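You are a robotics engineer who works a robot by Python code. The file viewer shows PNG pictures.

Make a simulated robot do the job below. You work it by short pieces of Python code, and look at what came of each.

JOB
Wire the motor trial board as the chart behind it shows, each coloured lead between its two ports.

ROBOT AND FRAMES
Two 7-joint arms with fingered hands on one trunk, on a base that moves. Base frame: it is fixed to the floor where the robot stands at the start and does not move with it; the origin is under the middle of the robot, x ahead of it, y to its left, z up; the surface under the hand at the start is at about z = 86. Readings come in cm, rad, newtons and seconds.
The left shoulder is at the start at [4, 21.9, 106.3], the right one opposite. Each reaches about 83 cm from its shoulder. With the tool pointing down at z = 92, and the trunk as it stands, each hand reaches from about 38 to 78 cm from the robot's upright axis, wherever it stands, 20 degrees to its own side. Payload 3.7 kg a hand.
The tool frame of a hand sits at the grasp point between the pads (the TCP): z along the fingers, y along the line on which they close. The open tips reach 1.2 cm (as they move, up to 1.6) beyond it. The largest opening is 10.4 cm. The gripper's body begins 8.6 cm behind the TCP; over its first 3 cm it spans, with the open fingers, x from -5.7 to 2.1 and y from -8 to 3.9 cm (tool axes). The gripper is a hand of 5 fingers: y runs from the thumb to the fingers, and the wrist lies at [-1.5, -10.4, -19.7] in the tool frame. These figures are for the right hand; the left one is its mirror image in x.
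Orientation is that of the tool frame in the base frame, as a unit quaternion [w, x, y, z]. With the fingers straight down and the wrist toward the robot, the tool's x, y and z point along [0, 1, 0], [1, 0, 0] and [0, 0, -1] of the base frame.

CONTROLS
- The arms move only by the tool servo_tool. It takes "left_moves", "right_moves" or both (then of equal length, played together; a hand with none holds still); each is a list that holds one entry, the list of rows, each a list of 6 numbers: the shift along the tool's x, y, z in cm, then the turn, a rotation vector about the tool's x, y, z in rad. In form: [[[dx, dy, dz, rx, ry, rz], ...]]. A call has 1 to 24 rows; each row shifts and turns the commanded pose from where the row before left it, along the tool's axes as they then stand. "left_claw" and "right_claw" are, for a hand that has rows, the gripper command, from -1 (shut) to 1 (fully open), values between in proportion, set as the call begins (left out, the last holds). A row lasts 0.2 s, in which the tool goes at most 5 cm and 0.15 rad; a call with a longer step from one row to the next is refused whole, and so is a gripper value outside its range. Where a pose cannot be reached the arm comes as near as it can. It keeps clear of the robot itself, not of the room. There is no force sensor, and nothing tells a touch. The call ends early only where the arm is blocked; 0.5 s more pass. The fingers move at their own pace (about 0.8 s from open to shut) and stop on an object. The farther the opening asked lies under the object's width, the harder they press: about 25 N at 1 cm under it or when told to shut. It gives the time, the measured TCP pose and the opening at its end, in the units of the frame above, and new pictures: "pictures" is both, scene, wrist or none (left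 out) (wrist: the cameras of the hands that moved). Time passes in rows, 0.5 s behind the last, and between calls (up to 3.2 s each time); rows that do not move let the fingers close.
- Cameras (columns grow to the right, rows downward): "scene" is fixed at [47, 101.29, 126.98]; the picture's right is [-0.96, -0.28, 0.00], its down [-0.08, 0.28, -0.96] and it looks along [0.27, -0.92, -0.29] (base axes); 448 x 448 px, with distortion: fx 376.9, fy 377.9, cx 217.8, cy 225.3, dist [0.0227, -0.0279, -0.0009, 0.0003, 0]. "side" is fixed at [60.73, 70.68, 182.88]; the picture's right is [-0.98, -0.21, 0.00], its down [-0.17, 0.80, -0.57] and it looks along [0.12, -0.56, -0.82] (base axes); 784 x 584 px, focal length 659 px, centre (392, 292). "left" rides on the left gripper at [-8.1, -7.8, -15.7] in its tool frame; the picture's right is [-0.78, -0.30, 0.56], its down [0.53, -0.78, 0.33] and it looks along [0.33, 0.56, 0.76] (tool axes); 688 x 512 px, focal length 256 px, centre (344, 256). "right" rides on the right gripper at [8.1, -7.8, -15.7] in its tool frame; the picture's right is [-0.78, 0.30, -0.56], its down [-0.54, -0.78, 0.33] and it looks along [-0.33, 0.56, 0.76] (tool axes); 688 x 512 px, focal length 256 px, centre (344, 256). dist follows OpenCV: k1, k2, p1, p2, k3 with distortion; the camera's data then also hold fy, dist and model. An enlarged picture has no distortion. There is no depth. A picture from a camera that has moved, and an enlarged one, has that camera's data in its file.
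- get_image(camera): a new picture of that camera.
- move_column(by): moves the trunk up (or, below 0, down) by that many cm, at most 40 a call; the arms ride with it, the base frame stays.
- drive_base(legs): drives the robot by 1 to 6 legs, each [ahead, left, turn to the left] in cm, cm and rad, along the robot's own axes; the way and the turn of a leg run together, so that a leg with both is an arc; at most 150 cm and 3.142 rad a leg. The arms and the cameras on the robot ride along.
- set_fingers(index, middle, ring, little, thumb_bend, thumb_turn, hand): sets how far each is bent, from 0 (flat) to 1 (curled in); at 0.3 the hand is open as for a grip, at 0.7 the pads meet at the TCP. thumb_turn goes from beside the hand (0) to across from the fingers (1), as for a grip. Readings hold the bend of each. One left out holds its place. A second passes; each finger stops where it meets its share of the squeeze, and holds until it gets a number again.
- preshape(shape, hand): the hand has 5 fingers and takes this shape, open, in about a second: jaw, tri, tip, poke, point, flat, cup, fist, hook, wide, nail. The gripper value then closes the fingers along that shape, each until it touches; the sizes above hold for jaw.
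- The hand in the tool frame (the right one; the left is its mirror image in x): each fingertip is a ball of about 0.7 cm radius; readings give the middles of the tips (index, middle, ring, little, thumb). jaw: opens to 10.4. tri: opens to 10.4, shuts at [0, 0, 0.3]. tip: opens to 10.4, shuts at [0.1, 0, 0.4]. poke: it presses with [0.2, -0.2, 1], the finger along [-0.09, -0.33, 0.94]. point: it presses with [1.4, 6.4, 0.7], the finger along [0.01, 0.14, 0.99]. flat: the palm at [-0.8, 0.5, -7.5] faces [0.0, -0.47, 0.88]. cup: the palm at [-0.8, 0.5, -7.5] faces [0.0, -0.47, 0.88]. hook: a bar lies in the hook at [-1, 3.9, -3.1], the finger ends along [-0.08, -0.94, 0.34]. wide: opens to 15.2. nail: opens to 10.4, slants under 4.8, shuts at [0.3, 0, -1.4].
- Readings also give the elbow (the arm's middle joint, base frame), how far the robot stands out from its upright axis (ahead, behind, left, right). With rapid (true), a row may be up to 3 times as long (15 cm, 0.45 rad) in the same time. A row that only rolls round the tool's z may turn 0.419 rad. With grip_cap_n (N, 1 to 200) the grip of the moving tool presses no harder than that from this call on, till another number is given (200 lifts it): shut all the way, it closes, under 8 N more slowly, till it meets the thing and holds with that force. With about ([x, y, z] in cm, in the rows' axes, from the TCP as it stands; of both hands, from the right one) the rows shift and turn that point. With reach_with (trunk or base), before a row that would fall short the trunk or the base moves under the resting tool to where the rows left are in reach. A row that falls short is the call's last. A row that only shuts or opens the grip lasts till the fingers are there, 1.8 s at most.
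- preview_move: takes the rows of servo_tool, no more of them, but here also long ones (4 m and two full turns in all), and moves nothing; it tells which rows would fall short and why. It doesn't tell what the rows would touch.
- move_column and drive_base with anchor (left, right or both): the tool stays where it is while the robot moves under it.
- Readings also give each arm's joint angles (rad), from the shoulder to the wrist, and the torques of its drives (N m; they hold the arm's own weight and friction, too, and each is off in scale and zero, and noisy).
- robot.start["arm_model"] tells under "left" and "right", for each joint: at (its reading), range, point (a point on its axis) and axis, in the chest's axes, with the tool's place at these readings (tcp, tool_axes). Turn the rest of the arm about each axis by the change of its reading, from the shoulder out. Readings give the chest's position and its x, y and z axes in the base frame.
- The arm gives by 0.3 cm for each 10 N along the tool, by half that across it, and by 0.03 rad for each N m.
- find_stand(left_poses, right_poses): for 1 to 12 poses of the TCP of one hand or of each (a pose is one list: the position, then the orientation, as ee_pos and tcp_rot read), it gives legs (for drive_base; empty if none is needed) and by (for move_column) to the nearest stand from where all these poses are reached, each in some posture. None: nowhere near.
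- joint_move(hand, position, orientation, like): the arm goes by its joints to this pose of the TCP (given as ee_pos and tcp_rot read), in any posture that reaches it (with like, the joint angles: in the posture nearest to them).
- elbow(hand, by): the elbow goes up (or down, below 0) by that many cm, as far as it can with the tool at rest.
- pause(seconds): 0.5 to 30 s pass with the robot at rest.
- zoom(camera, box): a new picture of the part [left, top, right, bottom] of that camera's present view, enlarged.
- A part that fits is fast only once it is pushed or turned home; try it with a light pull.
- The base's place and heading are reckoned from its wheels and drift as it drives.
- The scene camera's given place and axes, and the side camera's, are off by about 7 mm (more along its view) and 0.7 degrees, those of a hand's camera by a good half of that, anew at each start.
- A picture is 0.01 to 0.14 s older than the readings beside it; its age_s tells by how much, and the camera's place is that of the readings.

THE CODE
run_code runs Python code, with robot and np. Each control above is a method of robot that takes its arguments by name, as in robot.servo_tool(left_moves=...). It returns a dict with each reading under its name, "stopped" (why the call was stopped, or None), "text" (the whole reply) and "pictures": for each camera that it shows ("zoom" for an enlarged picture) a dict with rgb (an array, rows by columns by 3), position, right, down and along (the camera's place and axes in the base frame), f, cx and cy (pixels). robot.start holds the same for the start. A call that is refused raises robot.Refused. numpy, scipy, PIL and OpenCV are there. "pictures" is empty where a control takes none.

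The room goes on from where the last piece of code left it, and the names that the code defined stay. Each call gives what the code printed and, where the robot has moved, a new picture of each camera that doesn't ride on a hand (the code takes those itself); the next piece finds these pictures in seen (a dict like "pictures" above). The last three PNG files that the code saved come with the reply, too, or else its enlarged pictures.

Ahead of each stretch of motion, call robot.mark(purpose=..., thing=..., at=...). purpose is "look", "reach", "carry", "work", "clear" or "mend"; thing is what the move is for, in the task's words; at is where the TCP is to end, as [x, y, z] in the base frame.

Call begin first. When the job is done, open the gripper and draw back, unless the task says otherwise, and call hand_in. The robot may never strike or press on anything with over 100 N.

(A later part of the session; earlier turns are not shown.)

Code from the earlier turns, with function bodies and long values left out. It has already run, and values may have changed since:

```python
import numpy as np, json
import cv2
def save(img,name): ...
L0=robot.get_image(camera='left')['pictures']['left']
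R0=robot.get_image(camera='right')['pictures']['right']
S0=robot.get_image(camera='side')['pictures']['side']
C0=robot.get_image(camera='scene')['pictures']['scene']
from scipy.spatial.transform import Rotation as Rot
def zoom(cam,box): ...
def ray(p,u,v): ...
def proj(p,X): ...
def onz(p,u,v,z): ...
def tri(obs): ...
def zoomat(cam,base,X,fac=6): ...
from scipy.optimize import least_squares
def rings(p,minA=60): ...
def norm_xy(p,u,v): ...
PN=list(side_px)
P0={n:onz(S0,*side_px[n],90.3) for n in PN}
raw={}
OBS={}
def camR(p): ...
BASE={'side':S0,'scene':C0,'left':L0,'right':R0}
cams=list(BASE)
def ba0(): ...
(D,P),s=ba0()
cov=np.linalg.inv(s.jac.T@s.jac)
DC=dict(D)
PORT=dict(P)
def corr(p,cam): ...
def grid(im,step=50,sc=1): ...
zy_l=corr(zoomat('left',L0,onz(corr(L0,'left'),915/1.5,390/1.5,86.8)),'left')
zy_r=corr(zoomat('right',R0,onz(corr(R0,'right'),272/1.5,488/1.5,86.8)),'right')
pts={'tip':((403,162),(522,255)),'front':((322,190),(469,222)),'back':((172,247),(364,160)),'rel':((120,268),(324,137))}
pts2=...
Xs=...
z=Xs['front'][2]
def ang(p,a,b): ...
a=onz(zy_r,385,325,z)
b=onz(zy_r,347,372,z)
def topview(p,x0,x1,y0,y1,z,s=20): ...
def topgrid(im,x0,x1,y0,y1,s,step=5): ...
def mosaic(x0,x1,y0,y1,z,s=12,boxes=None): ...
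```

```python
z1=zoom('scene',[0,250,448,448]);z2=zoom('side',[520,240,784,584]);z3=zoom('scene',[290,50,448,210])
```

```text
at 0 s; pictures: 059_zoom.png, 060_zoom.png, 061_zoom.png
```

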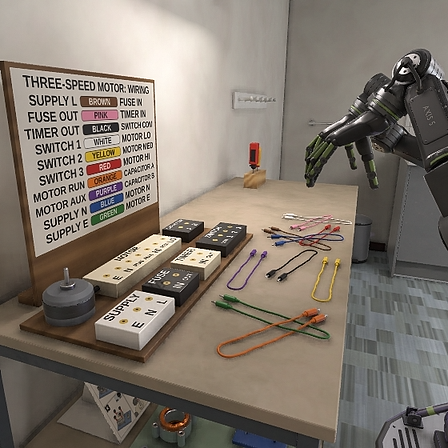

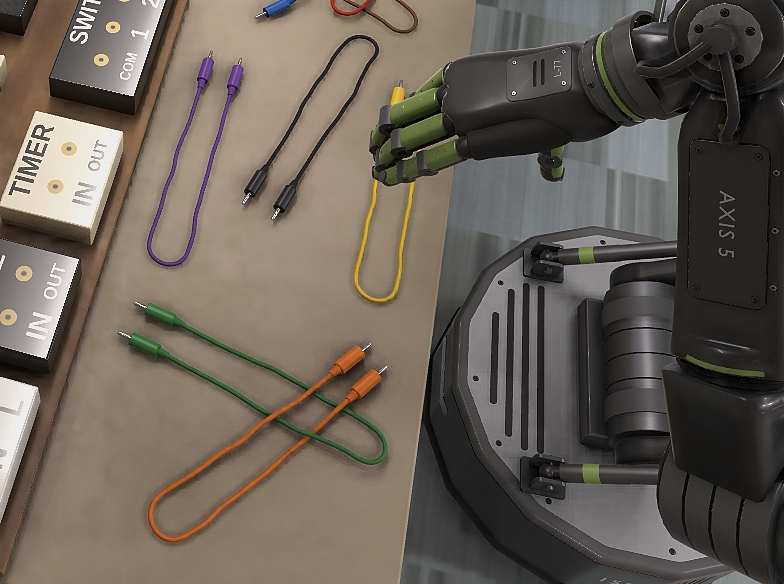

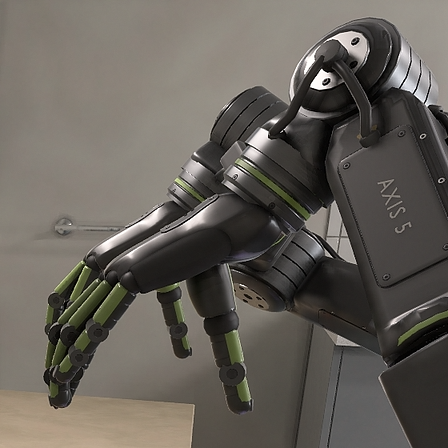

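```python
Sc=corr(S0,'side');Lc=corr(L0,'left');Rc=corr(R0,'right');Cc=corr(C0,'scene')
for z in (10,15,20,25,30):
    print(z,'base front side',np.round(onz(Sc,577,470,z),1),'L',np.round(onz(Lc,846/1.5,680/1.5,z),1),np.round(onz(Lc,880/1.5,590/1.5,z),1),'R',np.round(onz(Rc,180/1.5,612/1.5,z),1),np.round(onz(Rc,100/1.5,617/1.5,z),1),'shelf',np.round(onz(Lc,700/1.5,562/1.5,z),1),np.round(onz(Lc,1000/1.5,452/1.5,z),1),np.round(onz(Cc,290,445,z),1))
print('table edge',onz(Sc,560,540,85.8),onz(Sc,632,50,85.8))
z1=zoom('left',[340,260,688,512]);z2=zoom('scene',[200,340,448,448])
AM=robot.start['arm_model']
def fk(hand,q,full=False):
    m=AM[hand];R=np.eye(3);t=np.zeros(3);pts=[];axs=[]
    for i in range(7):
        p=np.array(m['point'][i]);a=np.array(m['axis'][i]);a=a/np.linalg.norm(a)
        pts.append(R@p+t);axs.append(R@a)
        Ri=Rot.from_rotvec(a*(q[i]-m['at'][i])).as_matrix()
        t=t+R@(p-Ri@p);R=R@Ri
    P=R@np.array(m['tcp'])+t;RR=R@np.array(m['tool_axes']).T
    return (P,RR,np.array(pts),np.array(axs)) if full else (P,RR)
print(fk('left',robot.start['left_joint angles']))
for h in('left','right'): print(fk(h,np.zeros(7),True))
```

```text
10 base front side [25.4  1.1 10. ] L [13.7 21.7 10. ] [25.9  6.2 10. ] R [25.6  4.  10. ] [21.3 15.5 10. ] shelf [42.5 36.6 10. ] [ 40.9 -27.3  10. ] [ 52.6 -12.6  10. ]
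15 base front side [26.4  3.1 15. ] L [14.7 21.5 15. ] [26.3  6.6 15. ] R [26.2  3.9 15. ] [22.1 14.9 15. ] shelf [42.3 35.7 15. ] [ 40.8 -25.4  15. ] [52.4 -7.7 15. ]
20 base front side [27.4  5.1 20. ] L [15.7 21.2 20. ] [26.8  7.  20. ] R [26.8  3.8 20. ] [22.9 14.3 20. ] shelf [42.1 34.8 20. ] [ 40.6 -23.6  20. ] [52.2 -2.8 20. ]
25 base front side [28.4  7.1 25. ] L [16.6 21.  25. ] [27.3  7.5 25. ] R [27.4  3.7 25. ] [23.6 13.7 25. ] shelf [41.8 34.  25. ] [ 40.4 -21.8  25. ] [51.9  2.1 25. ]
30 base front side [29.5  9.1 30. ] L [17.6 20.7 30. ] [27.7  7.9 30. ] R [28.   3.5 30. ] [24.4 13.  30. ] shelf [41.6 33.1 30. ] [ 40.2 -20.   30. ] [51.7  7.  30. ]
table edge [42.68871564 42.27790628 85.8       ] [ 33.59749649 -74.00113117  85.8       ]
(array([44.34744295, 24.00465876,  6.45694238]), array([[-3.99426458e-04,  1.00000034e+00,  2.37903609e-03],
       [ 1.00000006e+00,  4.00191187e-04, -1.11535078e-04],
       [-1.11235300e-04,  2.37889153e-03, -1.00000031e+00]]))
(array([  0.41499373,  20.40175   , -82.96745194]), array([[ 9.11918264e-05,  7.99712368e-01, -6.00388581e-01],
       [ 9.99999626e-01,  5.36602569e-04,  8.64722614e-04],
       [ 1.01439253e-03, -6.00388491e-01, -7.99711882e-01]]), array([[  3.81      ,  14.98      ,   0.08      ],
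       [  3.80458628,  21.82999494,   0.0863297 ],
       [  3.82437887,  21.83489894,  -9.43296041],
       [  5.85617884,  21.85805708, -31.63210347],
       [  3.87640801,  21.86060474, -41.0104136 ],
       [  3.91371721,  21.88410802, -60.92294372],
       [  3.91491148,  21.89129987, -66.42699194]]), array([[ 0.00000000e+00, -9.99999680e-01, -7.99999744e-04],
       [ 9.99998432e-01, -1.13369061e-05,  1.77076463e-03],
       [-1.75877371e-03, -8.47249193e-04,  9.99998094e-01],
       [-6.98780082e-05, -9.99999630e-01, -8.57873177e-04],
       [-1.86378738e-03, -9.11595437e-04,  9.99997848e-01],
       [-8.43762133e-05, -9.99999545e-01, -9.50368145e-04],
       [-1.79669457e-03, -9.52905197e-04,  9.99997932e-01]]))
(array([  0.43730344, -20.44934141, -82.98357431]), array([[-1.14908845e-04,  7.99627293e-01, -6.00501911e-01],
       [ 1.00000001e+00,  4.99799129e-04,  4.71595793e-04],
       [ 6.76376001e-04, -6.00501626e-01, -7.99627396e-01]]), array([[ 3.81000000e+00, -1.51400000e+01,  5.00000000e-02],
       [ 3.81509872e+00, -2.19999940e+01,  4.24819310e-02],
       [ 3.82590581e+00, -2.19946223e+01, -9.47173135e+00],
       [ 5.87538520e+00, -2.19789306e+01, -3.16729630e+01],
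       [ 3.89524994e+00, -2.19767071e+01, -4.10433664e+01],
       [ 3.93745508e+00, -2.19613795e+01, -6.09484432e+01],
       [ 3.93969245e+00, -2.19586915e+01, -6.64445225e+01]]), array([[ 0.00000000e+00, -9.99999680e-01, -7.99999744e-04],
       [-9.99998515e-01, -4.13431928e-05, -1.72262972e-03],
       [ 1.71220875e-03,  7.32667939e-04, -9.99998266e-01],
       [ 5.48857779e-05, -9.99999752e-01, -7.02765003e-04],
       [ 1.71385200e-03,  6.91678359e-04, -9.99998292e-01],
       [ 6.41465682e-05, -9.99999768e-01, -6.77909908e-04],
       [ 1.65501709e-03,  6.58214573e-04, -9.99998414e-01]]))
at 0 s; pictures: 062_zoom.png, 063_zoom.png
```

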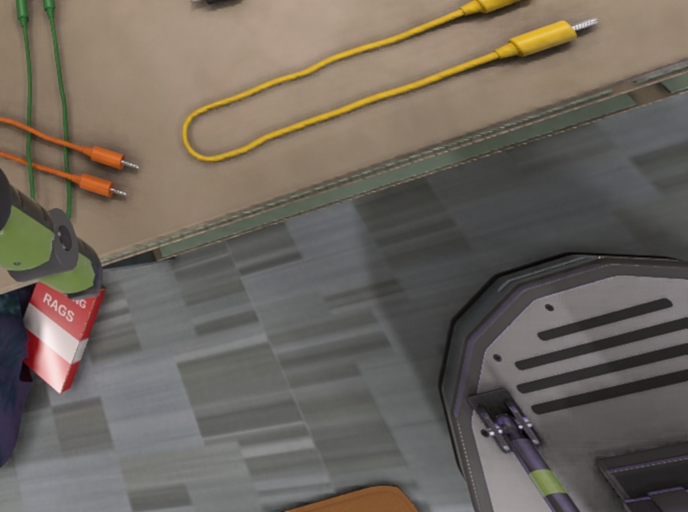

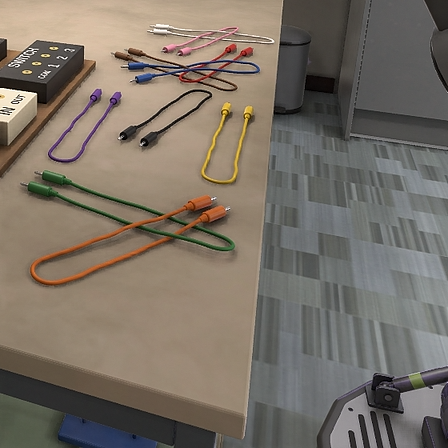

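```python
robot.mark(purpose='reach',thing='first lead plug',at=[47.15,-7.28,111.22])
r=robot.preshape(shape='tip',hand='right')
print(r['text'])
z1=zoom('side',[520,20,720,190]);z2=zoom('right',[280,170,520,430]);z3=zoom('scene',[290,90,400,210])
```

```text
clock: 0.9
left_ee_pos: [44.76, 24.14, 112.42]
left_tcp_rot: [-0.001, 0.706, 0.708, -0.002]
left_finger_gap: 10.37
left_shape: jaw
left_bend: [0.3, 0.3, 0.3, 0.3, 0.3, 0.97]
left_fingertips: [[-0.58, 5.86, 0.23], [1.14, 5.96, 0.42], [2.8, 6.0, 0.07], [4.3, 5.67, -1.98], [0.0, -5.93, 0.17]]
left_joint angles: [1.726, 0.826, -0.815, 1.848, 1.337, -2.011, 0.846]
left_joint torques: [15.19, -1.15, 5.88, -0.59, -0.67, 0.43, -0.07]
left_elbow: [26.09, 44.06, 111.21]
right_ee_pos: [47.11, -7.2, 111.4]
right_tcp_rot: [0.0, 0.707, 0.707, -0.001]
right_finger_gap: 9.84
right_shape: tip
right_bend: [0.31, 0.9, 0.93, 0.92, 0.3, 0.97]
right_fingertips: [[-0.08, 5.78, 0.21], [-0.96, -0.34, -4.18], [-2.5, -0.66, -5.31], [-3.77, -0.86, -5.53], [-0.01, -5.9, 0.21]]
right_joint angles: [1.951, 0.459, -1.21, 1.716, -1.78, 1.84, -1.957]
right_joint torques: [15.21, -1.93, 5.28, -4.69, -0.82, -0.43, -0.18]
right_elbow: [30.99, -34.18, 117.92]
trunk travel left (down, up): [-30.0, 17.1]
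robot x, y, heading: [0.22, -0.04, -0.003]
stands out: [53.8, 39.8, 52.2, 41.3]
chest position: [0.16, 0.09, 106.26]
chest axes: [[1.0, 0.0, -0.0017], [0.0, 1.0, -0.0008], [0.0017, 0.0008, 1.0]]
at 1 s; pictures: scene, side, 065_zoom.png, 066_zoom.png, 067_zoom.png
```

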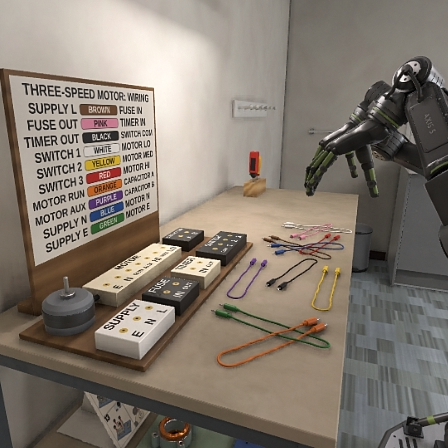

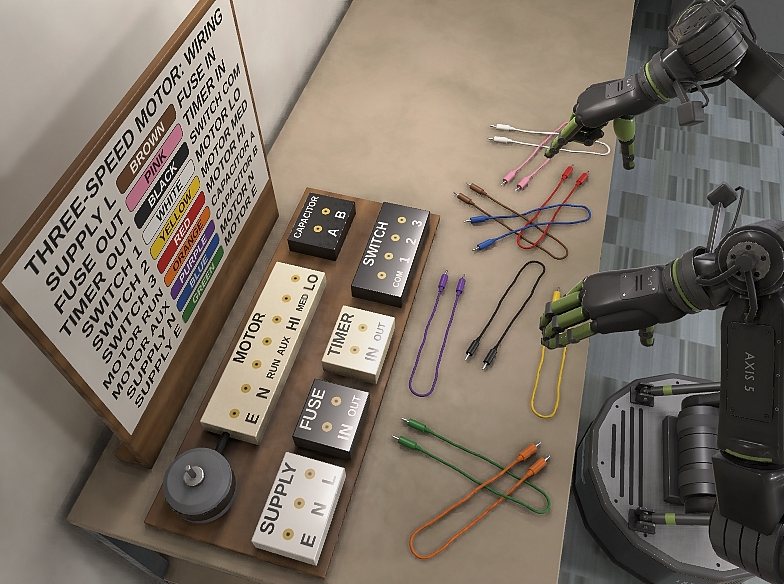

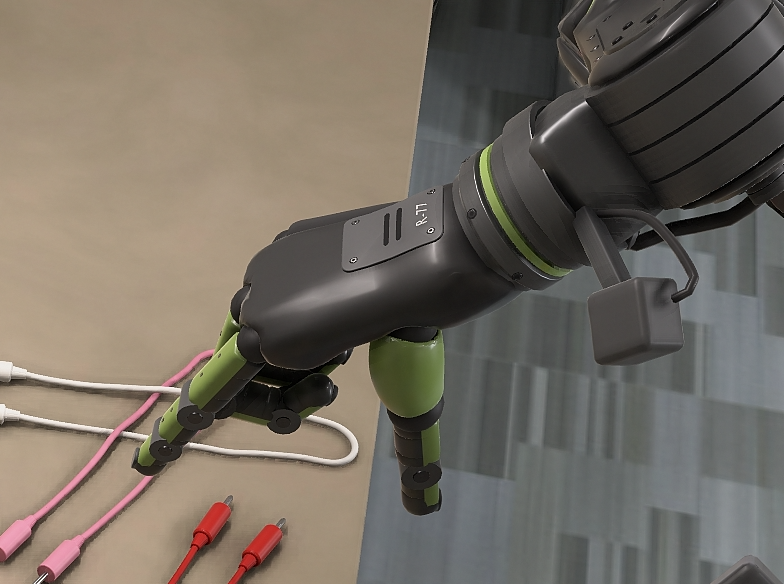

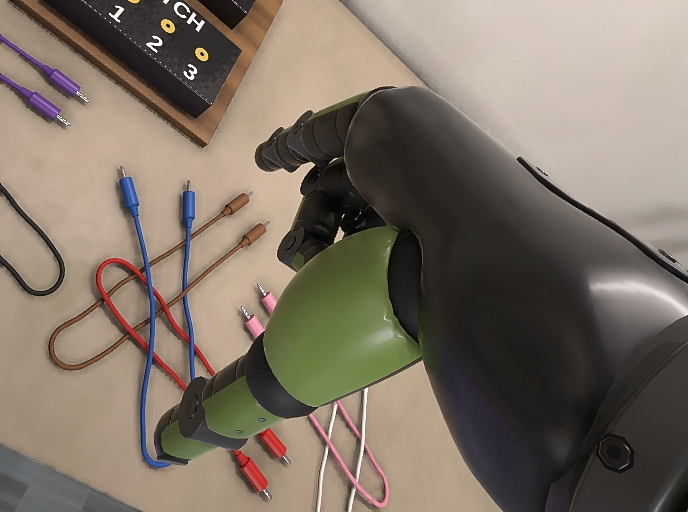

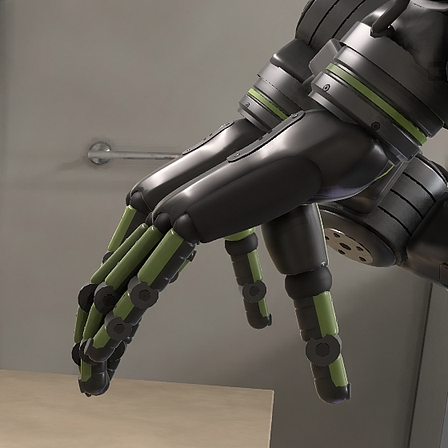

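```python
def q2R(q): return Rot.from_quat([q[1],q[2],q[3],q[0]]).as_matrix()
def R2q(R):
    q=Rot.from_matrix(R).as_quat();return [float(q[3]),float(q[0]),float(q[1]),float(q[2])]
def pose(r,h): return np.array(r[h+'_ee_pos'],float),q2R(r[h+'_tcp_rot'])
def toolplane(p,u,v,T,x):
    o,d=ray(p,u,v);P,R=T;o=R.T@(o-P);d=R.T@d;return o+d*(x-o[0])/d[0]
last=r
TR=pose(r,'right');TL=pose(r,'left')
c1=corr(z1,'side');c2=corr(z2,'right');c3=corr(z3,'scene')
def tt(obs,T):
    X,e=tri(obs);return np.round(T[1].T@(X-T[0]),2),e
print('thumb IP near side',tt([(c1,427,475),(c2,196,404)],TR))
print('thumb tip',tt([(c1,422,496),(c2,175,447),(c3,259,318)],TR))
print('index tip',tt([(c1,149,461),(c2,268,157)],TR))
print('mid DIP side',tt([(c1,285,422),(c2,289,243)],TR))
for n,uv,x in [('iMCP',(250,343),1.0),('iPIP',(195,417),1.3),('iDIP',(165,450),0.9),('itip',(149,461),-0.08),('mDIP',(285,422),-0.2),('mtip',(320,390),-0.96),('mMCP',(245,305),-1),('thbase',(410,340),0),('thMCP',(415,412),0),('thIP',(427,475),0.9),('thtip',(422,496),0),('cam',(637,322),8.1)]:
    print(n,np.round(toolplane(c1,*uv,TR,x),2))
# left hand, little-finger side seen from the scene camera
for n,uv,x in [('lMCP',(178,228),5.0),('lPIP',(142,297),5.2),('lDIP',(117,332),5.1),('ltip',(97,350),4.3),('rMCP',(160,222),3),('thIP',(325,349),0.9),('thtip',(333,386),0),('thMCP',(308,282),0),('thbase',(295,215),0)]:
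    print(n,np.round(toolplane(c3,*uv,TL,x),2))
```

```text
thumb IP near side (array([ 0.88, -5.63, -2.08]), [0.1, 0.1])
thumb tip (array([-0.41, -6.28,  0.46]), [0.11, 0.25, 0.14])
index tip (array([-0.31,  5.69,  0.6 ]), [0.04, 0.04])
mid DIP side (array([-0.57,  0.46, -2.49]), [0.02, 0.02])
iMCP [ 1.    3.07 -7.77]
iPIP [ 1.3   4.45 -3.74]
iDIP [ 0.9   5.27 -1.31]
itip [-0.08  5.72  0.34]
mDIP [-0.2   0.53 -2.84]
mtip [-0.96 -0.59 -4.18]
mMCP [-1.    3.44 -8.02]
thbase [ 0.   -3.24 -8.19]
thMCP [ 0.   -4.48 -4.53]
thIP [ 0.9  -5.71 -2.  ]
thtip [ 0.   -6.07  0.04]
cam [  8.1   -8.79 -16.85]
lMCP [ 5.    2.44 -8.06]
lPIP [ 5.2   3.84 -4.69]
lDIP [ 5.1   4.9  -2.89]
ltip [ 4.3   5.84 -1.8 ]
rMCP [ 3.    3.31 -8.15]
thIP [ 0.9  -5.24 -1.88]
thtip [ 0.   -5.93  0.17]
thMCP [ 0.   -4.15 -5.11]
thbase [ 0.   -3.17 -8.43]
at 1 s; pictures: none, as the robot has not moved
```

```python
SG={'right':1,'left':-1}
DN=np.array([0,0,-1.])
def uaz(a): a=np.radians(a);return np.array([np.cos(a),np.sin(a),0])
def R_pick(h,psi,th=43):
    t=np.radians(th);u=uaz(psi);z=np.sin(t)*u+np.cos(t)*DN;x=SG[h]*(np.cos(t)*u-np.sin(t)*DN);return np.stack([x,np.cross(z,x),z],1)
def R_ins(h,lam,th=43):
    t=np.radians(th);u=uaz(lam);z=np.sin(t)*DN-np.cos(t)*u;x=SG[h]*(np.cos(t)*DN+np.sin(t)*u);return np.stack([x,np.cross(z,x),z],1)
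def Rz(a): return Rot.from_rotvec([0,0,a]).as_matrix()
def rv(R): return Rot.from_matrix(R).as_rotvec()
def RV(v): return Rot.from_rotvec(v).as_matrix()
ZM={h:fk(h,np.zeros(7),True) for h in AM}
LIM={h:np.array(AM[h]['range']) for h in AM}
def ik_all(h,P,R,nsw=48):
    # closed form over the elbow's swivel; P,R in chest axes
    P0_,R0_,pt,ax=ZM[h];S=pt[1];E=pt[3];W=pt[5]
    Rw=R@R0_.T;Wt=P+Rw@(W-P0_);d=np.linalg.norm(Wt-S)
    qs=np.linspace(0.14,2.513,200);Ws=E+Rot.from_rotvec(np.outer(qs,ax[3])).apply(W-E);ds=np.linalg.norm(Ws-S,axis=1)
    if d>ds[0] or d<ds[-1]: return np.zeros((0,7)),np.zeros((0,3)),d
    q4=np.interp(-d,-ds,qs);R4=RV(ax[3]*q4);W4=E+R4@(W-E)
    a=(W4-S)/d;b=(Wt-S)/d;c=np.cross(a,b);Ra=RV(c/np.linalg.norm(c)*np.arccos(np.clip(a@b,-1,1)))
    sw=np.linspace(-np.pi,np.pi,nsw,endpoint=False);Rs=Rot.from_rotvec(np.outer(sw,b))*Rot.from_matrix(Ra)
    e=Rs.as_euler('YXZ');sg=np.array([np.sign(ax[0][1]),np.sign(ax[1][0]),np.sign(ax[2][2])])
    Q=[];EL=[]
    Rwr=(Rs*Rot.from_matrix(R4)).inv()*Rot.from_matrix(Rw);w=Rwr.as_euler('ZYZ');sw2=np.array([np.sign(ax[4][2]),np.sign(ax[5][1]),np.sign(ax[6][2])])
    wrap=lambda x:(x+np.pi)%(2*np.pi)-np.pi
    el=S+Rs.apply(E-S)
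    for e_ in (e,wrap(e*[1,-1,1]+np.pi)):
        for w_ in (w,wrap(w*[1,-1,1]+[np.pi,0,np.pi])):
            q=np.c_[e_*sg,np.full(nsw,q4),w_*sw2];Q.append(q);EL.append(el)
    Q=np.vstack(Q);EL=np.vstack(EL);ok=((Q>=LIM[h][:,0])&(Q<=LIM[h][:,1])).all(1)
    return Q[ok],EL[ok],d
Q,EL,d=ik_all('left',*fk('left',np.array([1.726,0.827,-0.815,1.85,1.337,-1.9,0.846])));print(len(Q),d,max(np.linalg.norm(fk('left',q)[0]-fk('left',np.array([1.726,0.827,-0.815,1.85,1.337,-1.9,0.846]))[0]) for q in Q))
def tochest(st,P,R):
    x,y,a,dz=st;Rb=Rz(np.radians(a));return Rb.T@(P-np.array([x,y,106.26+dz])),Rb.T@R
def qual(h,st,P,R,ret=False):
    Pc,Rc_=tochest(st,P,R);Q,EL,d=ik_all(h,Pc,Rc_)
    if not len(Q): return (-1,None,None,d) if ret else -1
    m=np.minimum(Q-LIM[h][:,0],LIM[h][:,1]-Q);m[:,3]=np.minimum((LIM[h][3,1]-Q[:,3]),Q[:,3]-0.35)
    m=m.min(1)
    ez=EL[:,2]+106.26+st[3]
    m=np.where(ez<97,-0.5,m)
    m=np.where((-SG[h]*EL[:,1]<17)&(EL[:,0]<24),-0.5,m)
    W=Pc+Rc_@np.array([-1.5*SG[h],-10.4,-19.7])
    if W[0]<22 and -SG[h]*W[1]<26: m=m*0-0.6
    i=np.argmax(m)
    return (m[i],Q[i],EL[i],d) if ret else m[i]
PL={'green':[(66.3,33,-14),(65.5,29.9,-14)],'orange':[(48,30.8,-135),(46.5,32.6,-135)],'purple':[(66,2.2,-93),(62.8,2.4,-93)],'black':[(59,14.5,70),(56,15.5,70)],'yellow':[(46.2,1.6,-96),(43,2,-96)],'blue':[(62,-13.2,20),(59.7,-7.8,40)],'brown':[(65.3,-18,-30),(63.4,-21.2,-30)],'red':[(46.1,-29.5,-110),(43,-28.3,-110)],'pink':[(57.5,-26,65),(54.5,-25,65)],'white':[(60.5,-36,0),(60.5,-40,0)]}
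CH={'brown':('SUP_L','FUSE_IN'),'pink':('FUSE_OUT','TIM_IN'),'black':('TIM_OUT','SW_COM'),'white':('M_LO','SW_1'),'yellow':('M_MED','SW_2'),'red':('M_HI','SW_3'),'orange':('M_RUN','CAP_A'),'purple':('M_AUX','CAP_B'),'blue':('M_N','SUP_N'),'green':('M_E','SUP_E')}
def table(h,st,lams):
    print(h,st)
    for c in PL:
        print('  %-7s'%c,['%.2f'%qual(h,st,np.array([x,y,86.8]),R_pick(h,ps)) for x,y,ps in PL[c]],[(n,['%.2f'%qual(h,st,PORT[n]+[0,0,2.5],R_ins(h,l)) for l in lams]) for n in CH[c]])
table('left',(9,0,-30,12),(176,200,225));table('right',(9,10,30,12),(176,152,127));table('left',(9,0,0,12),(176,200,225));table('right',(9,0,0,12),(176,152,127))
```

```text
38 39.961485592766756 0.11674069840489663
left (9, 0, -30, 12)
  green   ['0.39', '0.34'] [('M_E', ['-1.00', '0.29', '0.61']), ('SUP_E', ['-1.00', '0.54', '0.92'])]
  orange  ['0.69', '0.67'] [('M_RUN', ['-0.06', '0.63', '0.79']), ('CAP_A', ['0.62', '0.78', '0.66'])]
  purple  ['0.57', '0.46'] [('M_AUX', ['0.27', '0.72', '0.83']), ('CAP_B', ['0.58', '0.71', '0.53'])]
  black   ['0.16', '0.20'] [('TIM_OUT', ['0.85', '0.65', '0.61']), ('SW_COM', ['0.76', '0.63', '0.68'])]
  yellow  ['0.01', '-1.00'] [('M_MED', ['0.53', '0.83', '0.86']), ('SW_2', ['0.77', '0.70', '0.67'])]
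  blue    ['0.18', '0.15'] [('M_N', ['-1.00', '0.49', '0.71']), ('SUP_N', ['0.11', '0.78', '1.03'])]
  brown   ['0.37', '0.37'] [('SUP_L', ['0.49', '0.95', '0.96']), ('FUSE_IN', ['0.85', '0.97', '0.79'])]
  red     ['0.62', '0.52'] [('M_HI', ['0.43', '0.79', '0.86']), ('SW_3', ['0.81', '0.77', '0.67'])]
  pink    ['-1.00', '-1.00'] [('FUSE_OUT', ['0.95', '0.86', '0.71']), ('TIM_IN', ['0.93', '0.70', '0.62'])]
  white   ['-1.00', '-1.00'] [('M_LO', ['0.59', '0.85', '0.84']), ('SW_1', ['0.75', '0.66', '0.72'])]
right (9, 10, 30, 12)
  green   ['-1.00', '-1.00'] [('M_E', ['-1.00', '-1.00', '-1.00']), ('SUP_E', ['-1.00', '-1.00', '-1.00'])]
  orange  ['-1.00', '-1.00'] [('M_RUN', ['-0.00', '-1.00', '-1.00']), ('CAP_A', ['0.76', '0.93', '0.86'])]
  purple  ['-1.00', '0.14'] [('M_AUX', ['0.32', '0.29', '-1.00']), ('CAP_B', ['0.74', '0.95', '0.92'])]
  black   ['0.26', '0.20'] [('TIM_OUT', ['0.83', '0.85', '0.61']), ('SW_COM', ['0.70', '0.64', '0.63'])]
  yellow  ['0.35', '0.36'] [('M_MED', ['0.61', '0.67', '0.39']), ('SW_2', ['0.68', '0.56', '0.61'])]
  blue    ['0.19', '0.12'] [('M_N', ['-1.00', '-1.00', '-1.00']), ('SUP_N', ['-1.00', '-1.00', '-1.00'])]
  brown   ['0.19', '0.16'] [('SUP_L', ['0.39', '-1.00', '-1.00']), ('FUSE_IN', ['0.81', '0.62', '-1.00'])]
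  red     ['0.47', '0.44'] [('M_HI', ['0.49', '0.52', '0.05']), ('SW_3', ['0.70', '0.55', '0.57'])]
  pink    ['0.58', '0.49'] [('FUSE_OUT', ['0.96', '0.77', '0.45']), ('TIM_IN', ['0.92', '0.90', '0.65'])]
  white   ['0.43', '0.52'] [('M_LO', ['0.68', '0.78', '0.58']), ('SW_1', ['0.68', '0.59', '0.67'])]
left (9, 0, 0, 12)
  green   ['0.64', '0.55'] [('M_E', ['-1.00', '-1.00', '-1.00']), ('SUP_E', ['-1.00', '-1.00', '0.47'])]
  orange  ['0.70', '0.74'] [('M_RUN', ['-1.00', '-1.00', '-1.00']), ('CAP_A', ['-1.00', '-1.00', '-1.00'])]
  purple  ['1.01', '0.87'] [('M_AUX', ['-1.00', '-1.00', '-1.00']), ('CAP_B', ['-1.00', '-1.00', '-1.00'])]
  black   ['0.07', '0.11'] [('TIM_OUT', ['0.81', '1.04', '0.92']), ('SW_COM', ['0.86', '0.83', '0.65'])]
  yellow  ['0.30', '0.20'] [('M_MED', ['-1.00', '-1.00', '-1.00']), ('SW_2', ['0.70', '0.61', '0.40'])]
  blue    ['-1.00', '-1.00'] [('M_N', ['-1.00', '-1.00', '-1.00']), ('SUP_N', ['-1.00', '0.27', '0.66'])]
  brown   ['0.00', '-1.00'] [('SUP_L', ['-1.00', '0.52', '0.79']), ('FUSE_IN', ['0.29', '0.78', '0.95'])]
  red     ['0.31', '0.35'] [('M_HI', ['-1.00', '-1.00', '-1.00']), ('SW_3', ['0.59', '0.49', '0.26'])]
  pink    ['-1.00', '-1.00'] [('FUSE_OUT', ['0.49', '0.88', '1.00']), ('TIM_IN', ['0.74', '1.01', '1.01'])]
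  white   ['-1.00', '-1.00'] [('M_LO', ['-1.00', '-1.00', '-1.00']), ('SW_1', ['0.80', '0.73', '0.53'])]
right (9, 0, 0, 12)
  green   ['-1.00', '-1.00'] [('M_E', ['-1.00', '-1.00', '-1.00']), ('SUP_E', ['-1.00', '-1.00', '-1.00'])]
  orange  ['-1.00', '-1.00'] [('M_RUN', ['-1.00', '-1.00', '-1.00']), ('CAP_A', ['-1.00', '-1.00', '-1.00'])]
  purple  ['-1.00', '-1.00'] [('M_AUX', ['-1.00', '-1.00', '-1.00']), ('CAP_B', ['-1.00', '-1.00', '-1.00'])]
  black   ['0.55', '0.52'] [('TIM_OUT', ['0.19', '-1.00', '-1.00']), ('SW_COM', ['0.59', '0.45', '0.18'])]
  yellow  ['-1.00', '-1.00'] [('M_MED', ['-1.00', '-1.00', '-1.00']), ('SW_2', ['0.83', '0.72', '0.50'])]
  blue    ['0.27', '0.48'] [('M_N', ['-1.00', '-1.00', '-1.00']), ('SUP_N', ['-1.00', '-1.00', '-1.00'])]
  brown   ['0.28', '0.26'] [('SUP_L', ['-1.00', '-1.00', '-1.00']), ('FUSE_IN', ['-1.00', '-1.00', '-1.00'])]
  red     ['0.19', '0.25'] [('M_HI', ['-1.00', '-1.00', '-1.00']), ('SW_3', ['0.94', '0.84', '0.63'])]
  pink    ['0.52', '0.41'] [('FUSE_OUT', ['-1.00', '-1.00', '-1.00']), ('TIM_IN', ['-1.00', '-1.00', '-1.00'])]
  white   ['0.37', '0.47'] [('M_LO', ['-1.00', '-1.00', '-1.00']), ('SW_1', ['0.72', '0.59', '0.35'])]
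at 1 s; pictures: none, as the robot has not moved
```

```python
za=corr(zoom('left',[370,355,470,430]),'left');zb=corr(zoom('left',[588,270,688,345]),'left')
zc=corr(zoom('scene',[130,380,260,448]),'scene')
save(grid(za['rgb']),'a.png');save(grid(zb['rgb']),'b.png');save(grid(zc['rgb']),'c.png')
```

```text
at 1 s; pictures: a.png, b.png, c.png
```

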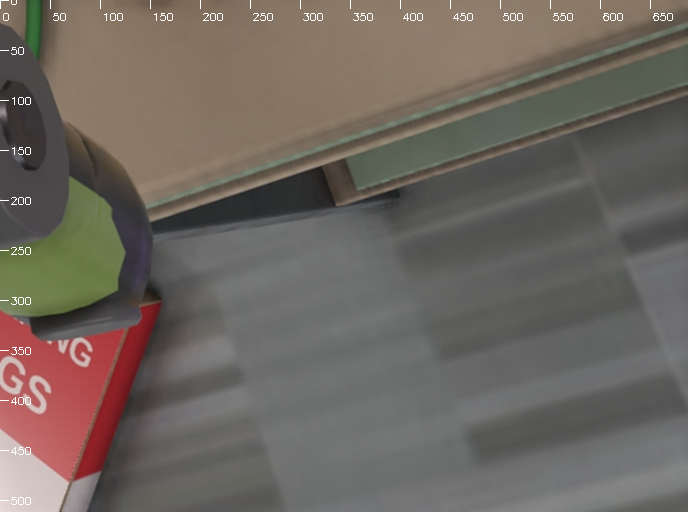

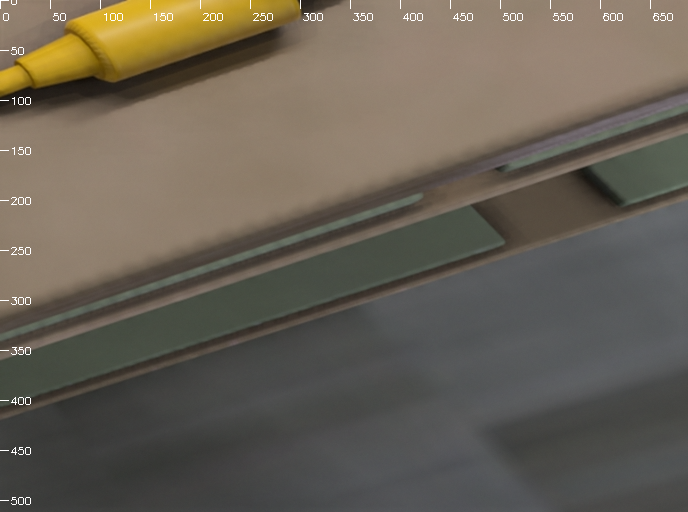

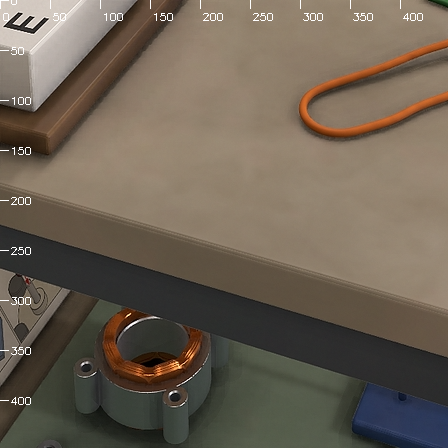

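```python
print('leg foot',onz(za,398,197,0))
for z in (15,20,30,40,50,60):
    print(z,'low',np.round(onz(za,338,205,z),1),np.round(onz(zb,0,418,z),1),np.round(onz(zb,688,196,z),1),'up',np.round(onz(za,150,223,z),1),np.round(onz(zb,688,133,z),1))
print('top',np.round(onz(za,150,200,85.8),1),np.round(onz(zb,688,90,85.8),1))
# base outline
for uv in [(590,400),(583,430),(577,470),(577,500),(585,520),(600,540),(630,565)]: print(np.round(onz(Sc,*uv,20)[:2],1),np.round(onz(Sc,*uv,10)[:2],1),end='; ')
print()
for uv in [(845,690),(846,650),(860,600),(900,581),(950,572),(1000,574)]: print(np.round(onz(Lc,uv[0]/1.5,uv[1]/1.5,15)[:2],1),end='; ')
print()
for uv in [(0,665),(60,635),(110,617),(180,610),(230,630),(260,680),(270,730)]: print(np.round(onz(Rc,uv[0]/1.5,uv[1]/1.5,15)[:2],1),end='; ')
print()
import itertools
def scan(h,cols,lam=185,ys=range(-20,41,5),angs=(-20,-30,-40,-50),dzs=(6,15),top=6):
    out=[]
    for y,a,dz in itertools.product(ys,angs,dzs):
        st=(8+0.067*y,y,a,dz);m=[]
        for c in cols:
            m+=[qual(h,st,np.array([x,yy,86.8]),R_pick(h,ps)) for x,yy,ps in PL[c]]+[qual(h,st,PORT[n]+[0,0,2.5],R_ins(h,lam)) for n in CH[c]]
            if min(m)<0: break
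        out.append((min(m),st,np.round(m,2)))
    out.sort(key=lambda t:-t[0]);print(h,cols)
    for o in out[:top]: print('  ',round(o[0],2),np.round(o[1],1),o[2])
scan('left',['purple','orange','green','yellow'])
scan('left',['blue','red','brown'])
```

```text
leg foot [45.07867058 55.22708763  0.        ]
15 low [44.9 54.2 15. ] [40.8 -4.9 15. ] [ 39.2 -29.8  15. ] up [47.9 66.  15. ] [ 41.2 -31.5  15. ]
20 low [44.6 52.5 20. ] [40.6 -4.  20. ] [ 39.1 -27.7  20. ] up [47.4 63.8 20. ] [ 41.  -29.4  20. ]
30 low [43.9 49.1 30. ] [40.3 -2.1 30. ] [ 38.9 -23.7  30. ] up [46.5 59.4 30. ] [ 40.7 -25.2  30. ]
40 low [43.2 45.8 40. ] [40.  -0.3 40. ] [ 38.7 -19.7  40. ] up [45.5 55.  40. ] [ 40.3 -21.   40. ]
50 low [42.4 42.4 50. ] [39.6  1.5 50. ] [ 38.5 -15.6  50. ] up [44.5 50.6 50. ] [ 39.9 -16.9  50. ]
60 low [41.7 39.  60. ] [39.3  3.4 60. ] [ 38.3 -11.6  60. ] up [43.6 46.1 60. ] [ 39.5 -12.7  60. ]
top [41.5 34.5 85.8] [39.1 -2.3 85.8]
[ 25. -15.] [ 22.8 -20.3]; [26.5 -6. ] [ 24.4 -10.7]; [27.4  5.1] [25.4  1.1]; [27.  12.7] [24.9  9.1]; [24.9 17.2] [22.7 13.9]; [21.2 21.1] [18.8 18.1]; [14.2 25.4] [11.3 22.6]; 
[13.3 22.6]; [19.  18.4]; [25.8 10.8]; [26.7  2.7]; [25.7 -5. ]; [ 23.3 -11. ]; 
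[12.7 22.2]; [18.3 18.1]; [22.5 13.5]; [26.5  4.1]; [25.8 -6.2]; [ 19.5 -16.7]; [ 12.5 -23.4]; 
left ['purple', 'orange', 'green', 'yellow']
   0.09 [ 10.  30. -50.   6.] [0.59 0.49 1.04 0.12 0.11 0.09 1.06 0.44 0.19 0.14 1.04 0.6  0.19 0.15
 0.93 1.01]
   0.01 [  8.3   5.  -40.   15. ] [0.56 0.46 0.66 0.71 0.7  0.71 0.54 0.77 0.38 0.34 0.1  0.37 0.06 0.01
 0.79 0.71]
   -0.06 [  7.7  -5.  -30.    6. ] [ 0.54  0.42  0.3   0.71  0.59  0.58 -0.06  0.73]
   -0.07 [  7.3 -10.  -50.   15. ] [ 0.66  0.57 -0.07  0.95]
   -0.1 [  7.7  -5.  -40.   15. ] [ 0.62  0.52  0.31  0.81  0.61  0.51 -0.1   0.82]
   -0.6 [  8.7  10.  -30.   15. ] [ 0.7   0.59  0.57  0.24  0.72  0.72  0.49  0.4   0.42  0.36  0.2   0.66
 -0.6  -0.6   0.62  0.95]
left ['blue', 'red', 'brown']
   0.2 [  8.3   5.  -50.   15. ] [0.2  0.21 0.46 0.61 0.58 0.5  0.84 0.63 0.31 0.35 0.7  0.72]
   0.15 [  8.   0. -40.   6.] [0.16 0.15 0.28 0.47 0.4  0.3  0.76 0.61 0.32 0.32 0.64 0.62]
   0.15 [  8.7  10.  -50.   15. ] [0.17 0.15 0.65 0.69 0.74 0.66 0.91 0.71 0.38 0.36 0.66 0.74]
   0.13 [  8.3   5.  -40.   15. ] [0.17 0.13 0.38 0.65 0.72 0.63 0.74 0.77 0.39 0.36 0.77 0.82]
   0.13 [  8.   0. -50.  15.] [0.19 0.22 0.13 0.19 0.44 0.36 0.73 0.58 0.32 0.29 0.56 0.68]
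   0.12 [  8.   0. -50.   6.] [0.18 0.12 0.34 0.38 0.26 0.17 0.84 0.49 0.25 0.29 0.61 0.47]
at 1 s; pictures: none, as the robot has not moved
```

```python
for z in (0,45,60): print('stool',np.round(onz(Lc,790/1.5,752/1.5,z),1),np.round(onz(Lc,825/1.5,766/1.5,z),1),'rags',np.round(onz(Lc,560/1.5,672/1.5,0),1))
np.set_printoptions(precision=2,suppress=True,linewidth=200)
def show(h,st,P,R,name=''):
    Pc,Rc_=tochest(st,P,R);Q,EL,d=ik_all(h,Pc,Rc_,24)
    print(name,'d=%.1f'%d)
    for q,e in zip(Q,EL):
        if e[2]+106.26+st[3]>96 and q[5]*SG[h]>0: print('    ',q,e)
st=(9,5,-40,15)
show('left',st,np.array([66,2.2,86.8]),R_pick('left',-93),'purple')
show('left',st,PORT['M_AUX']+[0,0,2.5],R_ins('left',190),'AUX')
show('left',st,PORT['CAP_B']+[0,0,2.5],R_ins('left',190),'CAPB')
show('left',st,np.array([48,30.8,86.8]),R_pick('left',-135),'orange')
show('left',st,np.array([66,33,86.8]),R_pick('left',-14),'green')
show('left',st,np.array([46,2,86.8]),R_pick('left',-96),'yellow')
r=robot.preview_move(left_moves=[[[0,5,5,0,0,0],[0,0,0,0.3,0,0]]]);print(r)
```

```text
stool [ 2.5 40.8  0. ] [-0.7 35.5  0. ] rags [29.7 92.6  0. ]
stool [14.5 32.1 45. ] [12.5 28.6 45. ] rags [29.7 92.6  0. ]
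stool [18.6 29.1 60. ] [16.9 26.3 60. ] rags [29.7 92.6  0. ]
purple d=37.1
     [ 1.64 -0.05  2.44  1.97 -0.46 -1.44 -1.52] [35.58 21.54  0.73]
     [ 1.49 -0.2   2.27  1.97 -0.34 -1.53 -1.31] [35.   17.09 -3.73]
     [ 1.31 -0.32  2.07  1.97 -0.21 -1.59 -1.09] [33.22 13.64 -8.73]
     [ 1.1  -0.4   1.84  1.97 -0.07 -1.62 -0.87] [ 30.37  11.43 -13.94]
     [-0.27  0.68  0.18  1.97  0.68 -0.77  1.04] [ -0.75  42.07 -23.99]
     [-0.3   0.89  0.05  1.97  0.6  -0.64  1.32] [ -0.17  46.52 -19.53]
     [-0.29  1.1  -0.12  1.97  0.43 -0.53  1.68] [  1.61  49.97 -14.52]
     [-0.13  1.3  -0.43  1.97  0.16 -0.46  2.14] [ 4.46 52.18 -9.32]
     [ 0.74  1.44 -1.44  1.97 -0.17 -0.46  2.65] [ 8.2  53.01 -4.28]
     [-1.14  2.01  0.15  1.97 -0.6  -0.64 -2.83] [17.26 50.36  4.  ]
     [-1.12  2.22 -0.03  1.97 -0.68 -0.78 -2.55] [21.97 47.07  6.66]
     [-1.15  2.43 -0.16  1.97 -0.7  -0.92 -2.32] [26.37 42.74  8.08]
AUX d=53.8
     [ 1.55  0.43  2.08  1.12 -0.7  -1.22 -2.95] [31.92 36.57 -1.42]
     [ 1.42  0.37  1.9   1.12 -0.52 -1.3  -2.83] [32.23 35.15 -4.92]
     [ 1.28  0.34  1.73  1.12 -0.33 -1.36 -2.69] [31.73 34.28 -8.58]
     [ 1.14  0.33  1.55  1.12 -0.14 -1.4  -2.55] [ 30.47  34.04 -12.16]
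     [ 1.    0.34  1.37  1.12  0.05 -1.4  -2.41] [ 28.54  34.44 -15.39]
     [ 0.86  0.38  1.19  1.12  0.24 -1.38 -2.26] [ 26.05  35.45 -18.07]
     [ 0.73  0.44  1.02  1.12  0.43 -1.33 -2.12] [ 23.19  37.01 -20.02]
     [ 0.61  0.52  0.85  1.12  0.62 -1.26 -1.99] [ 20.14  39.   -21.1 ]
     [ 0.5   0.62  0.69  1.12  0.79 -1.17 -1.88] [ 17.12  41.29 -21.23]
     [ 0.4   0.73  0.53  1.12  0.97 -1.06 -1.77] [ 14.33  43.73 -20.41]
     [ 0.32  0.85  0.36  1.12  1.14 -0.93 -1.69] [ 11.96  46.14 -18.69]
     [ 0.26  0.98  0.18  1.12  1.32 -0.79 -1.63] [ 10.18  48.37 -16.2 ]
     [ 0.24  1.11 -0.03  1.12  1.51 -0.65 -1.59] [  9.1   50.27 -13.09]
     [ 0.29  1.25 -0.31  1.12  1.74 -0.51 -1.61] [ 8.79 51.69 -9.59]
     [ 0.56  1.36 -0.78  1.12  2.06 -0.37 -1.72] [ 9.29 52.56 -5.93]
     [ 1.25  1.41 -1.7   1.12  2.58 -0.27 -2.03] [10.55 52.8  -2.36]
     [-1.1   2.19 -0.23  1.12 -1.61 -0.58  2.98] [20.88 47.84  6.58]
CAPB d=53.8
     [ 1.71 -0.01  2.41  1.12 -0.71 -0.63 -2.97] [35.44 22.8   2.98]
     [ 1.61 -0.1   2.18  1.12 -0.64 -0.72 -2.79] [35.55 20.28  0.15]
     [ 1.49 -0.16  1.94  1.12 -0.54 -0.8  -2.61] [35.24 18.5  -3.19]
     [ 1.36 -0.2   1.69  1.12 -0.44 -0.87 -2.44] [34.54 17.59 -6.81]
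     [ 1.22 -0.2   1.44  1.12 -0.33 -0.92 -2.27] [ 33.49  17.61 -10.46]
     [ 1.09 -0.16  1.19  1.12 -0.21 -0.96 -2.1 ] [ 32.16  18.55 -13.89]
     [ 0.97 -0.1   0.95  1.12 -0.09 -0.98 -1.93] [ 30.65  20.35 -16.86]
     [ 0.87 -0.01  0.72  1.12  0.03 -0.99 -1.75] [ 29.06  22.9  -19.19]
     [ 0.79  0.1   0.5   1.12  0.15 -0.97 -1.58] [ 27.49  26.01 -20.7 ]
     [ 0.74  0.22  0.28  1.12  0.27 -0.94 -1.41] [ 26.05  29.47 -21.29]
     [ 0.72  0.36  0.07  1.12  0.39 -0.89 -1.24] [ 24.85  33.05 -20.93]
     [ 0.72  0.49 -0.16  1.12  0.49 -0.83 -1.06] [ 23.96  36.5  -19.63]
     [ 0.77  0.62 -0.41  1.12  0.59 -0.76 -0.89] [ 23.44  39.6  -17.5 ]
     [ 0.86  0.73 -0.69  1.12  0.68 -0.67 -0.71] [ 23.33  42.12 -14.66]
     [ 1.    0.82 -1.02  1.12  0.74 -0.58 -0.53] [ 23.64  43.89 -11.32]
     [ 1.19  0.87 -1.38  1.12  0.78 -0.48 -0.32] [24.34 44.81 -7.7 ]
     [ 1.4   0.87 -1.77  1.12  0.78 -0.37 -0.07] [25.39 44.79 -4.06]
     [ 1.59  0.82 -2.13  1.12  0.68 -0.28  0.26] [26.72 43.85 -0.63]
     [ 1.73  0.73 -2.46  1.12  0.38 -0.2   0.79] [28.23 42.04  2.35]
orange d=43.8
     [ 1.51  0.88  2.31  1.67 -1.69 -1.81 -2.38] [22.75 47.23 -2.43]
     [-0.59  0.39  1.17  1.67  1.66 -1.83 -0.57] [-11.52  35.62 -24.11]
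     [-0.78  0.47  1.07  1.67  1.83 -1.64 -0.61] [-14.75  37.81 -20.17]
     [-0.96  0.57  0.98  1.67  2.   -1.45 -0.67] [-16.71  40.33 -15.63]
     [-1.15  0.68  0.9   1.67  2.19 -1.27 -0.77] [-17.26  43.   -10.79]
     [ 2.47  1.22  2.02  1.67 -2.21 -1.25 -2.16] [10.16 52.29  6.56]
     [ 2.05  1.13  2.22  1.67 -2.02 -1.42 -2.27] [15.22 51.15  4.57]
     [ 1.75  1.01  2.3   1.67 -1.85 -1.61 -2.34] [19.51 49.43  1.51]
     [ 1.99  2.46 -2.24  1.67  2.19 -1.27 -0.77] [-17.26  43.   -10.79]
     [ 1.8   2.34 -2.29  1.67  2.41 -1.12 -0.92] [-16.36  45.64  -5.98]
     [ 1.59  2.22 -2.31  1.67  2.67 -1.01 -1.11] [-14.07  48.06  -1.54]
     [ 0.52  1.89 -1.91  1.67 -2.7  -1.   -1.82] [-0.84 52.54  6.82]
     [-0.1   1.87 -1.5   1.67 -2.44 -1.11 -2.01] [ 4.68 52.77  7.32]
     [-0.68  1.92 -1.13  1.67 -2.21 -1.25 -2.16] [10.16 52.29  6.56]
     [-1.09  2.02 -0.92  1.67 -2.02 -1.42 -2.27] [15.22 51.15  4.57]
green d=32.3
     [ 1.64  0.27  2.5   2.16  0.24 -1.01 -1.19] [34.06 31.57  0.4 ]
     [ 1.49  0.1   2.39  2.16  0.19 -0.96 -0.91] [34.99 26.48 -3.95]
     [ 1.33 -0.05  2.25  2.16  0.13 -0.92 -0.62] [34.31 21.88 -8.84]
     [ 1.14 -0.17  2.09  2.16  0.05 -0.9  -0.32] [ 32.07  18.06 -13.95]
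     [ 0.94 -0.27  1.91  2.16 -0.03 -0.9  -0.01] [ 28.43  15.31 -18.92]
     [ 0.71 -0.32  1.7   2.16 -0.11 -0.92  0.29] [ 23.63  13.79 -23.42]
     [-0.61  0.41  0.57  2.16 -0.21 -1.29  2.14] [-11.2   35.5  -24.37]
     [-0.74  0.6   0.5   2.16 -0.16 -1.34  2.38] [-12.13  40.59 -20.03]
     [-0.87  0.8   0.45  2.16 -0.11 -1.37  2.62] [-11.45  45.19 -15.14]
     [-1.02  1.    0.43  2.16 -0.04 -1.39  2.87] [ -9.21  49.   -10.03]
     [ 1.41  1.76 -2.32  2.16  0.08 -1.38 -2.93] [-0.77 53.28 -0.55]
     [-0.01  1.72 -1.06  2.16  0.14 -1.35 -2.69] [ 4.86 53.45  3.17]
     [-0.69  1.89 -0.52  2.16  0.19 -1.31 -2.45] [10.94 52.26  5.86]
     [-0.95  2.09 -0.43  2.16  0.23 -1.26 -2.21] [17.06 49.8   7.33]
     [-1.11  2.29 -0.44  2.16  0.26 -1.2  -1.96] [22.79 46.23  7.49]
yellow d=24.0
     [-0.75  0.25  0.16  2.47  0.35 -0.78  0.94] [-15.66  30.12 -23.63]
     [-0.78  0.49  0.06  2.47  0.14 -0.71  1.3 ] [-14.41  36.88 -21.18]
     [-0.78  0.73 -0.05  2.47 -0.1  -0.71  1.7 ] [-11.5   42.87 -18.18]
     [-0.74  0.96 -0.19  2.47 -0.31 -0.76  2.07] [ -7.13  47.68 -14.84]
     [-0.59  1.19 -0.43  2.47 -0.47 -0.86  2.39] [ -1.6   50.97 -11.39]
     [-0.    1.37 -1.11  2.47 -0.58 -0.99  2.67] [ 4.71 52.54 -8.07]
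     [ 1.12  1.33 -2.32  2.47 -0.63 -1.13  2.91] [11.38 52.26 -5.09]
{'stopped': None, 'text': 'every row is in reach\nleft fingertips at the last pose, as now bent (base frame): [[55.1, 23.5, 105.6], [55.2, 25.2, 105.4], [55.4, 26.9, 105.8], [55.6, 28.4, 107.7], [43.9, 24.1, 109.1]]', 'every row is in reach': '', 'left fingertips at the last pose, as now bent (base frame)': [[55.1, 23.5, 105.6], [55.2, 25.2, 105.4], [55.4, 26.9, 105.8], [55.6, 28.4, 107.7], [43.9, 24.1, 109.1]], 'pictures': {}}
at 1 s; pictures: scene, side
```

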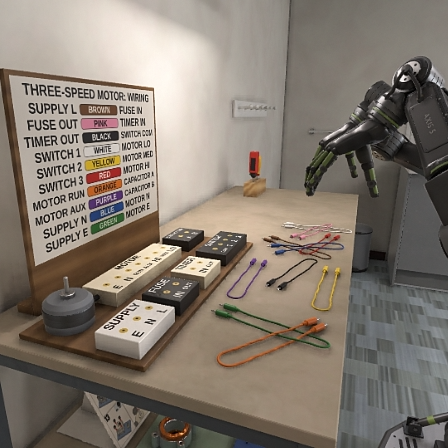

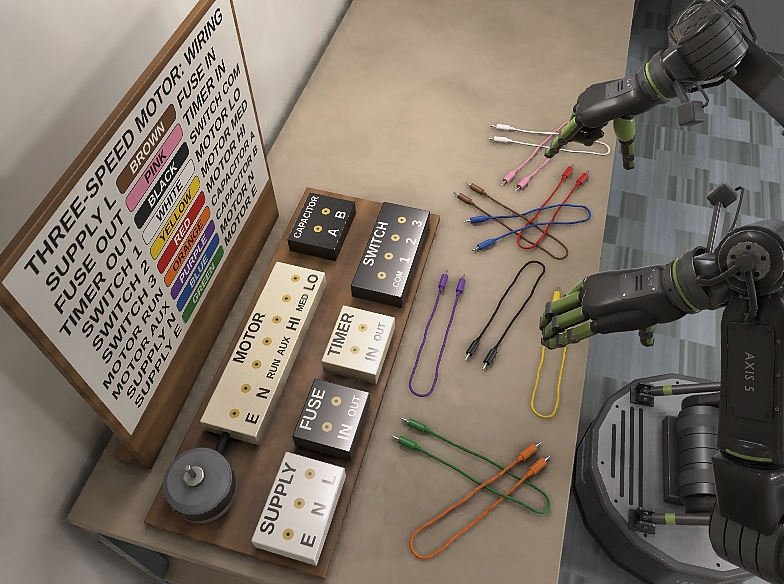

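```python
za=corr(zoom('left',[440,420,620,512]),'left');zb=corr(zoom('side',[560,470,784,584]),'side');zc=corr(zoom('scene',[330,330,448,448]),'scene')
save(grid(za['rgb']),'a.png');save(grid(zb['rgb']),'b.png');save(grid(zc['rgb']),'c.png')
```

```text
at 1 s; pictures: a.png, b.png, c.png
```

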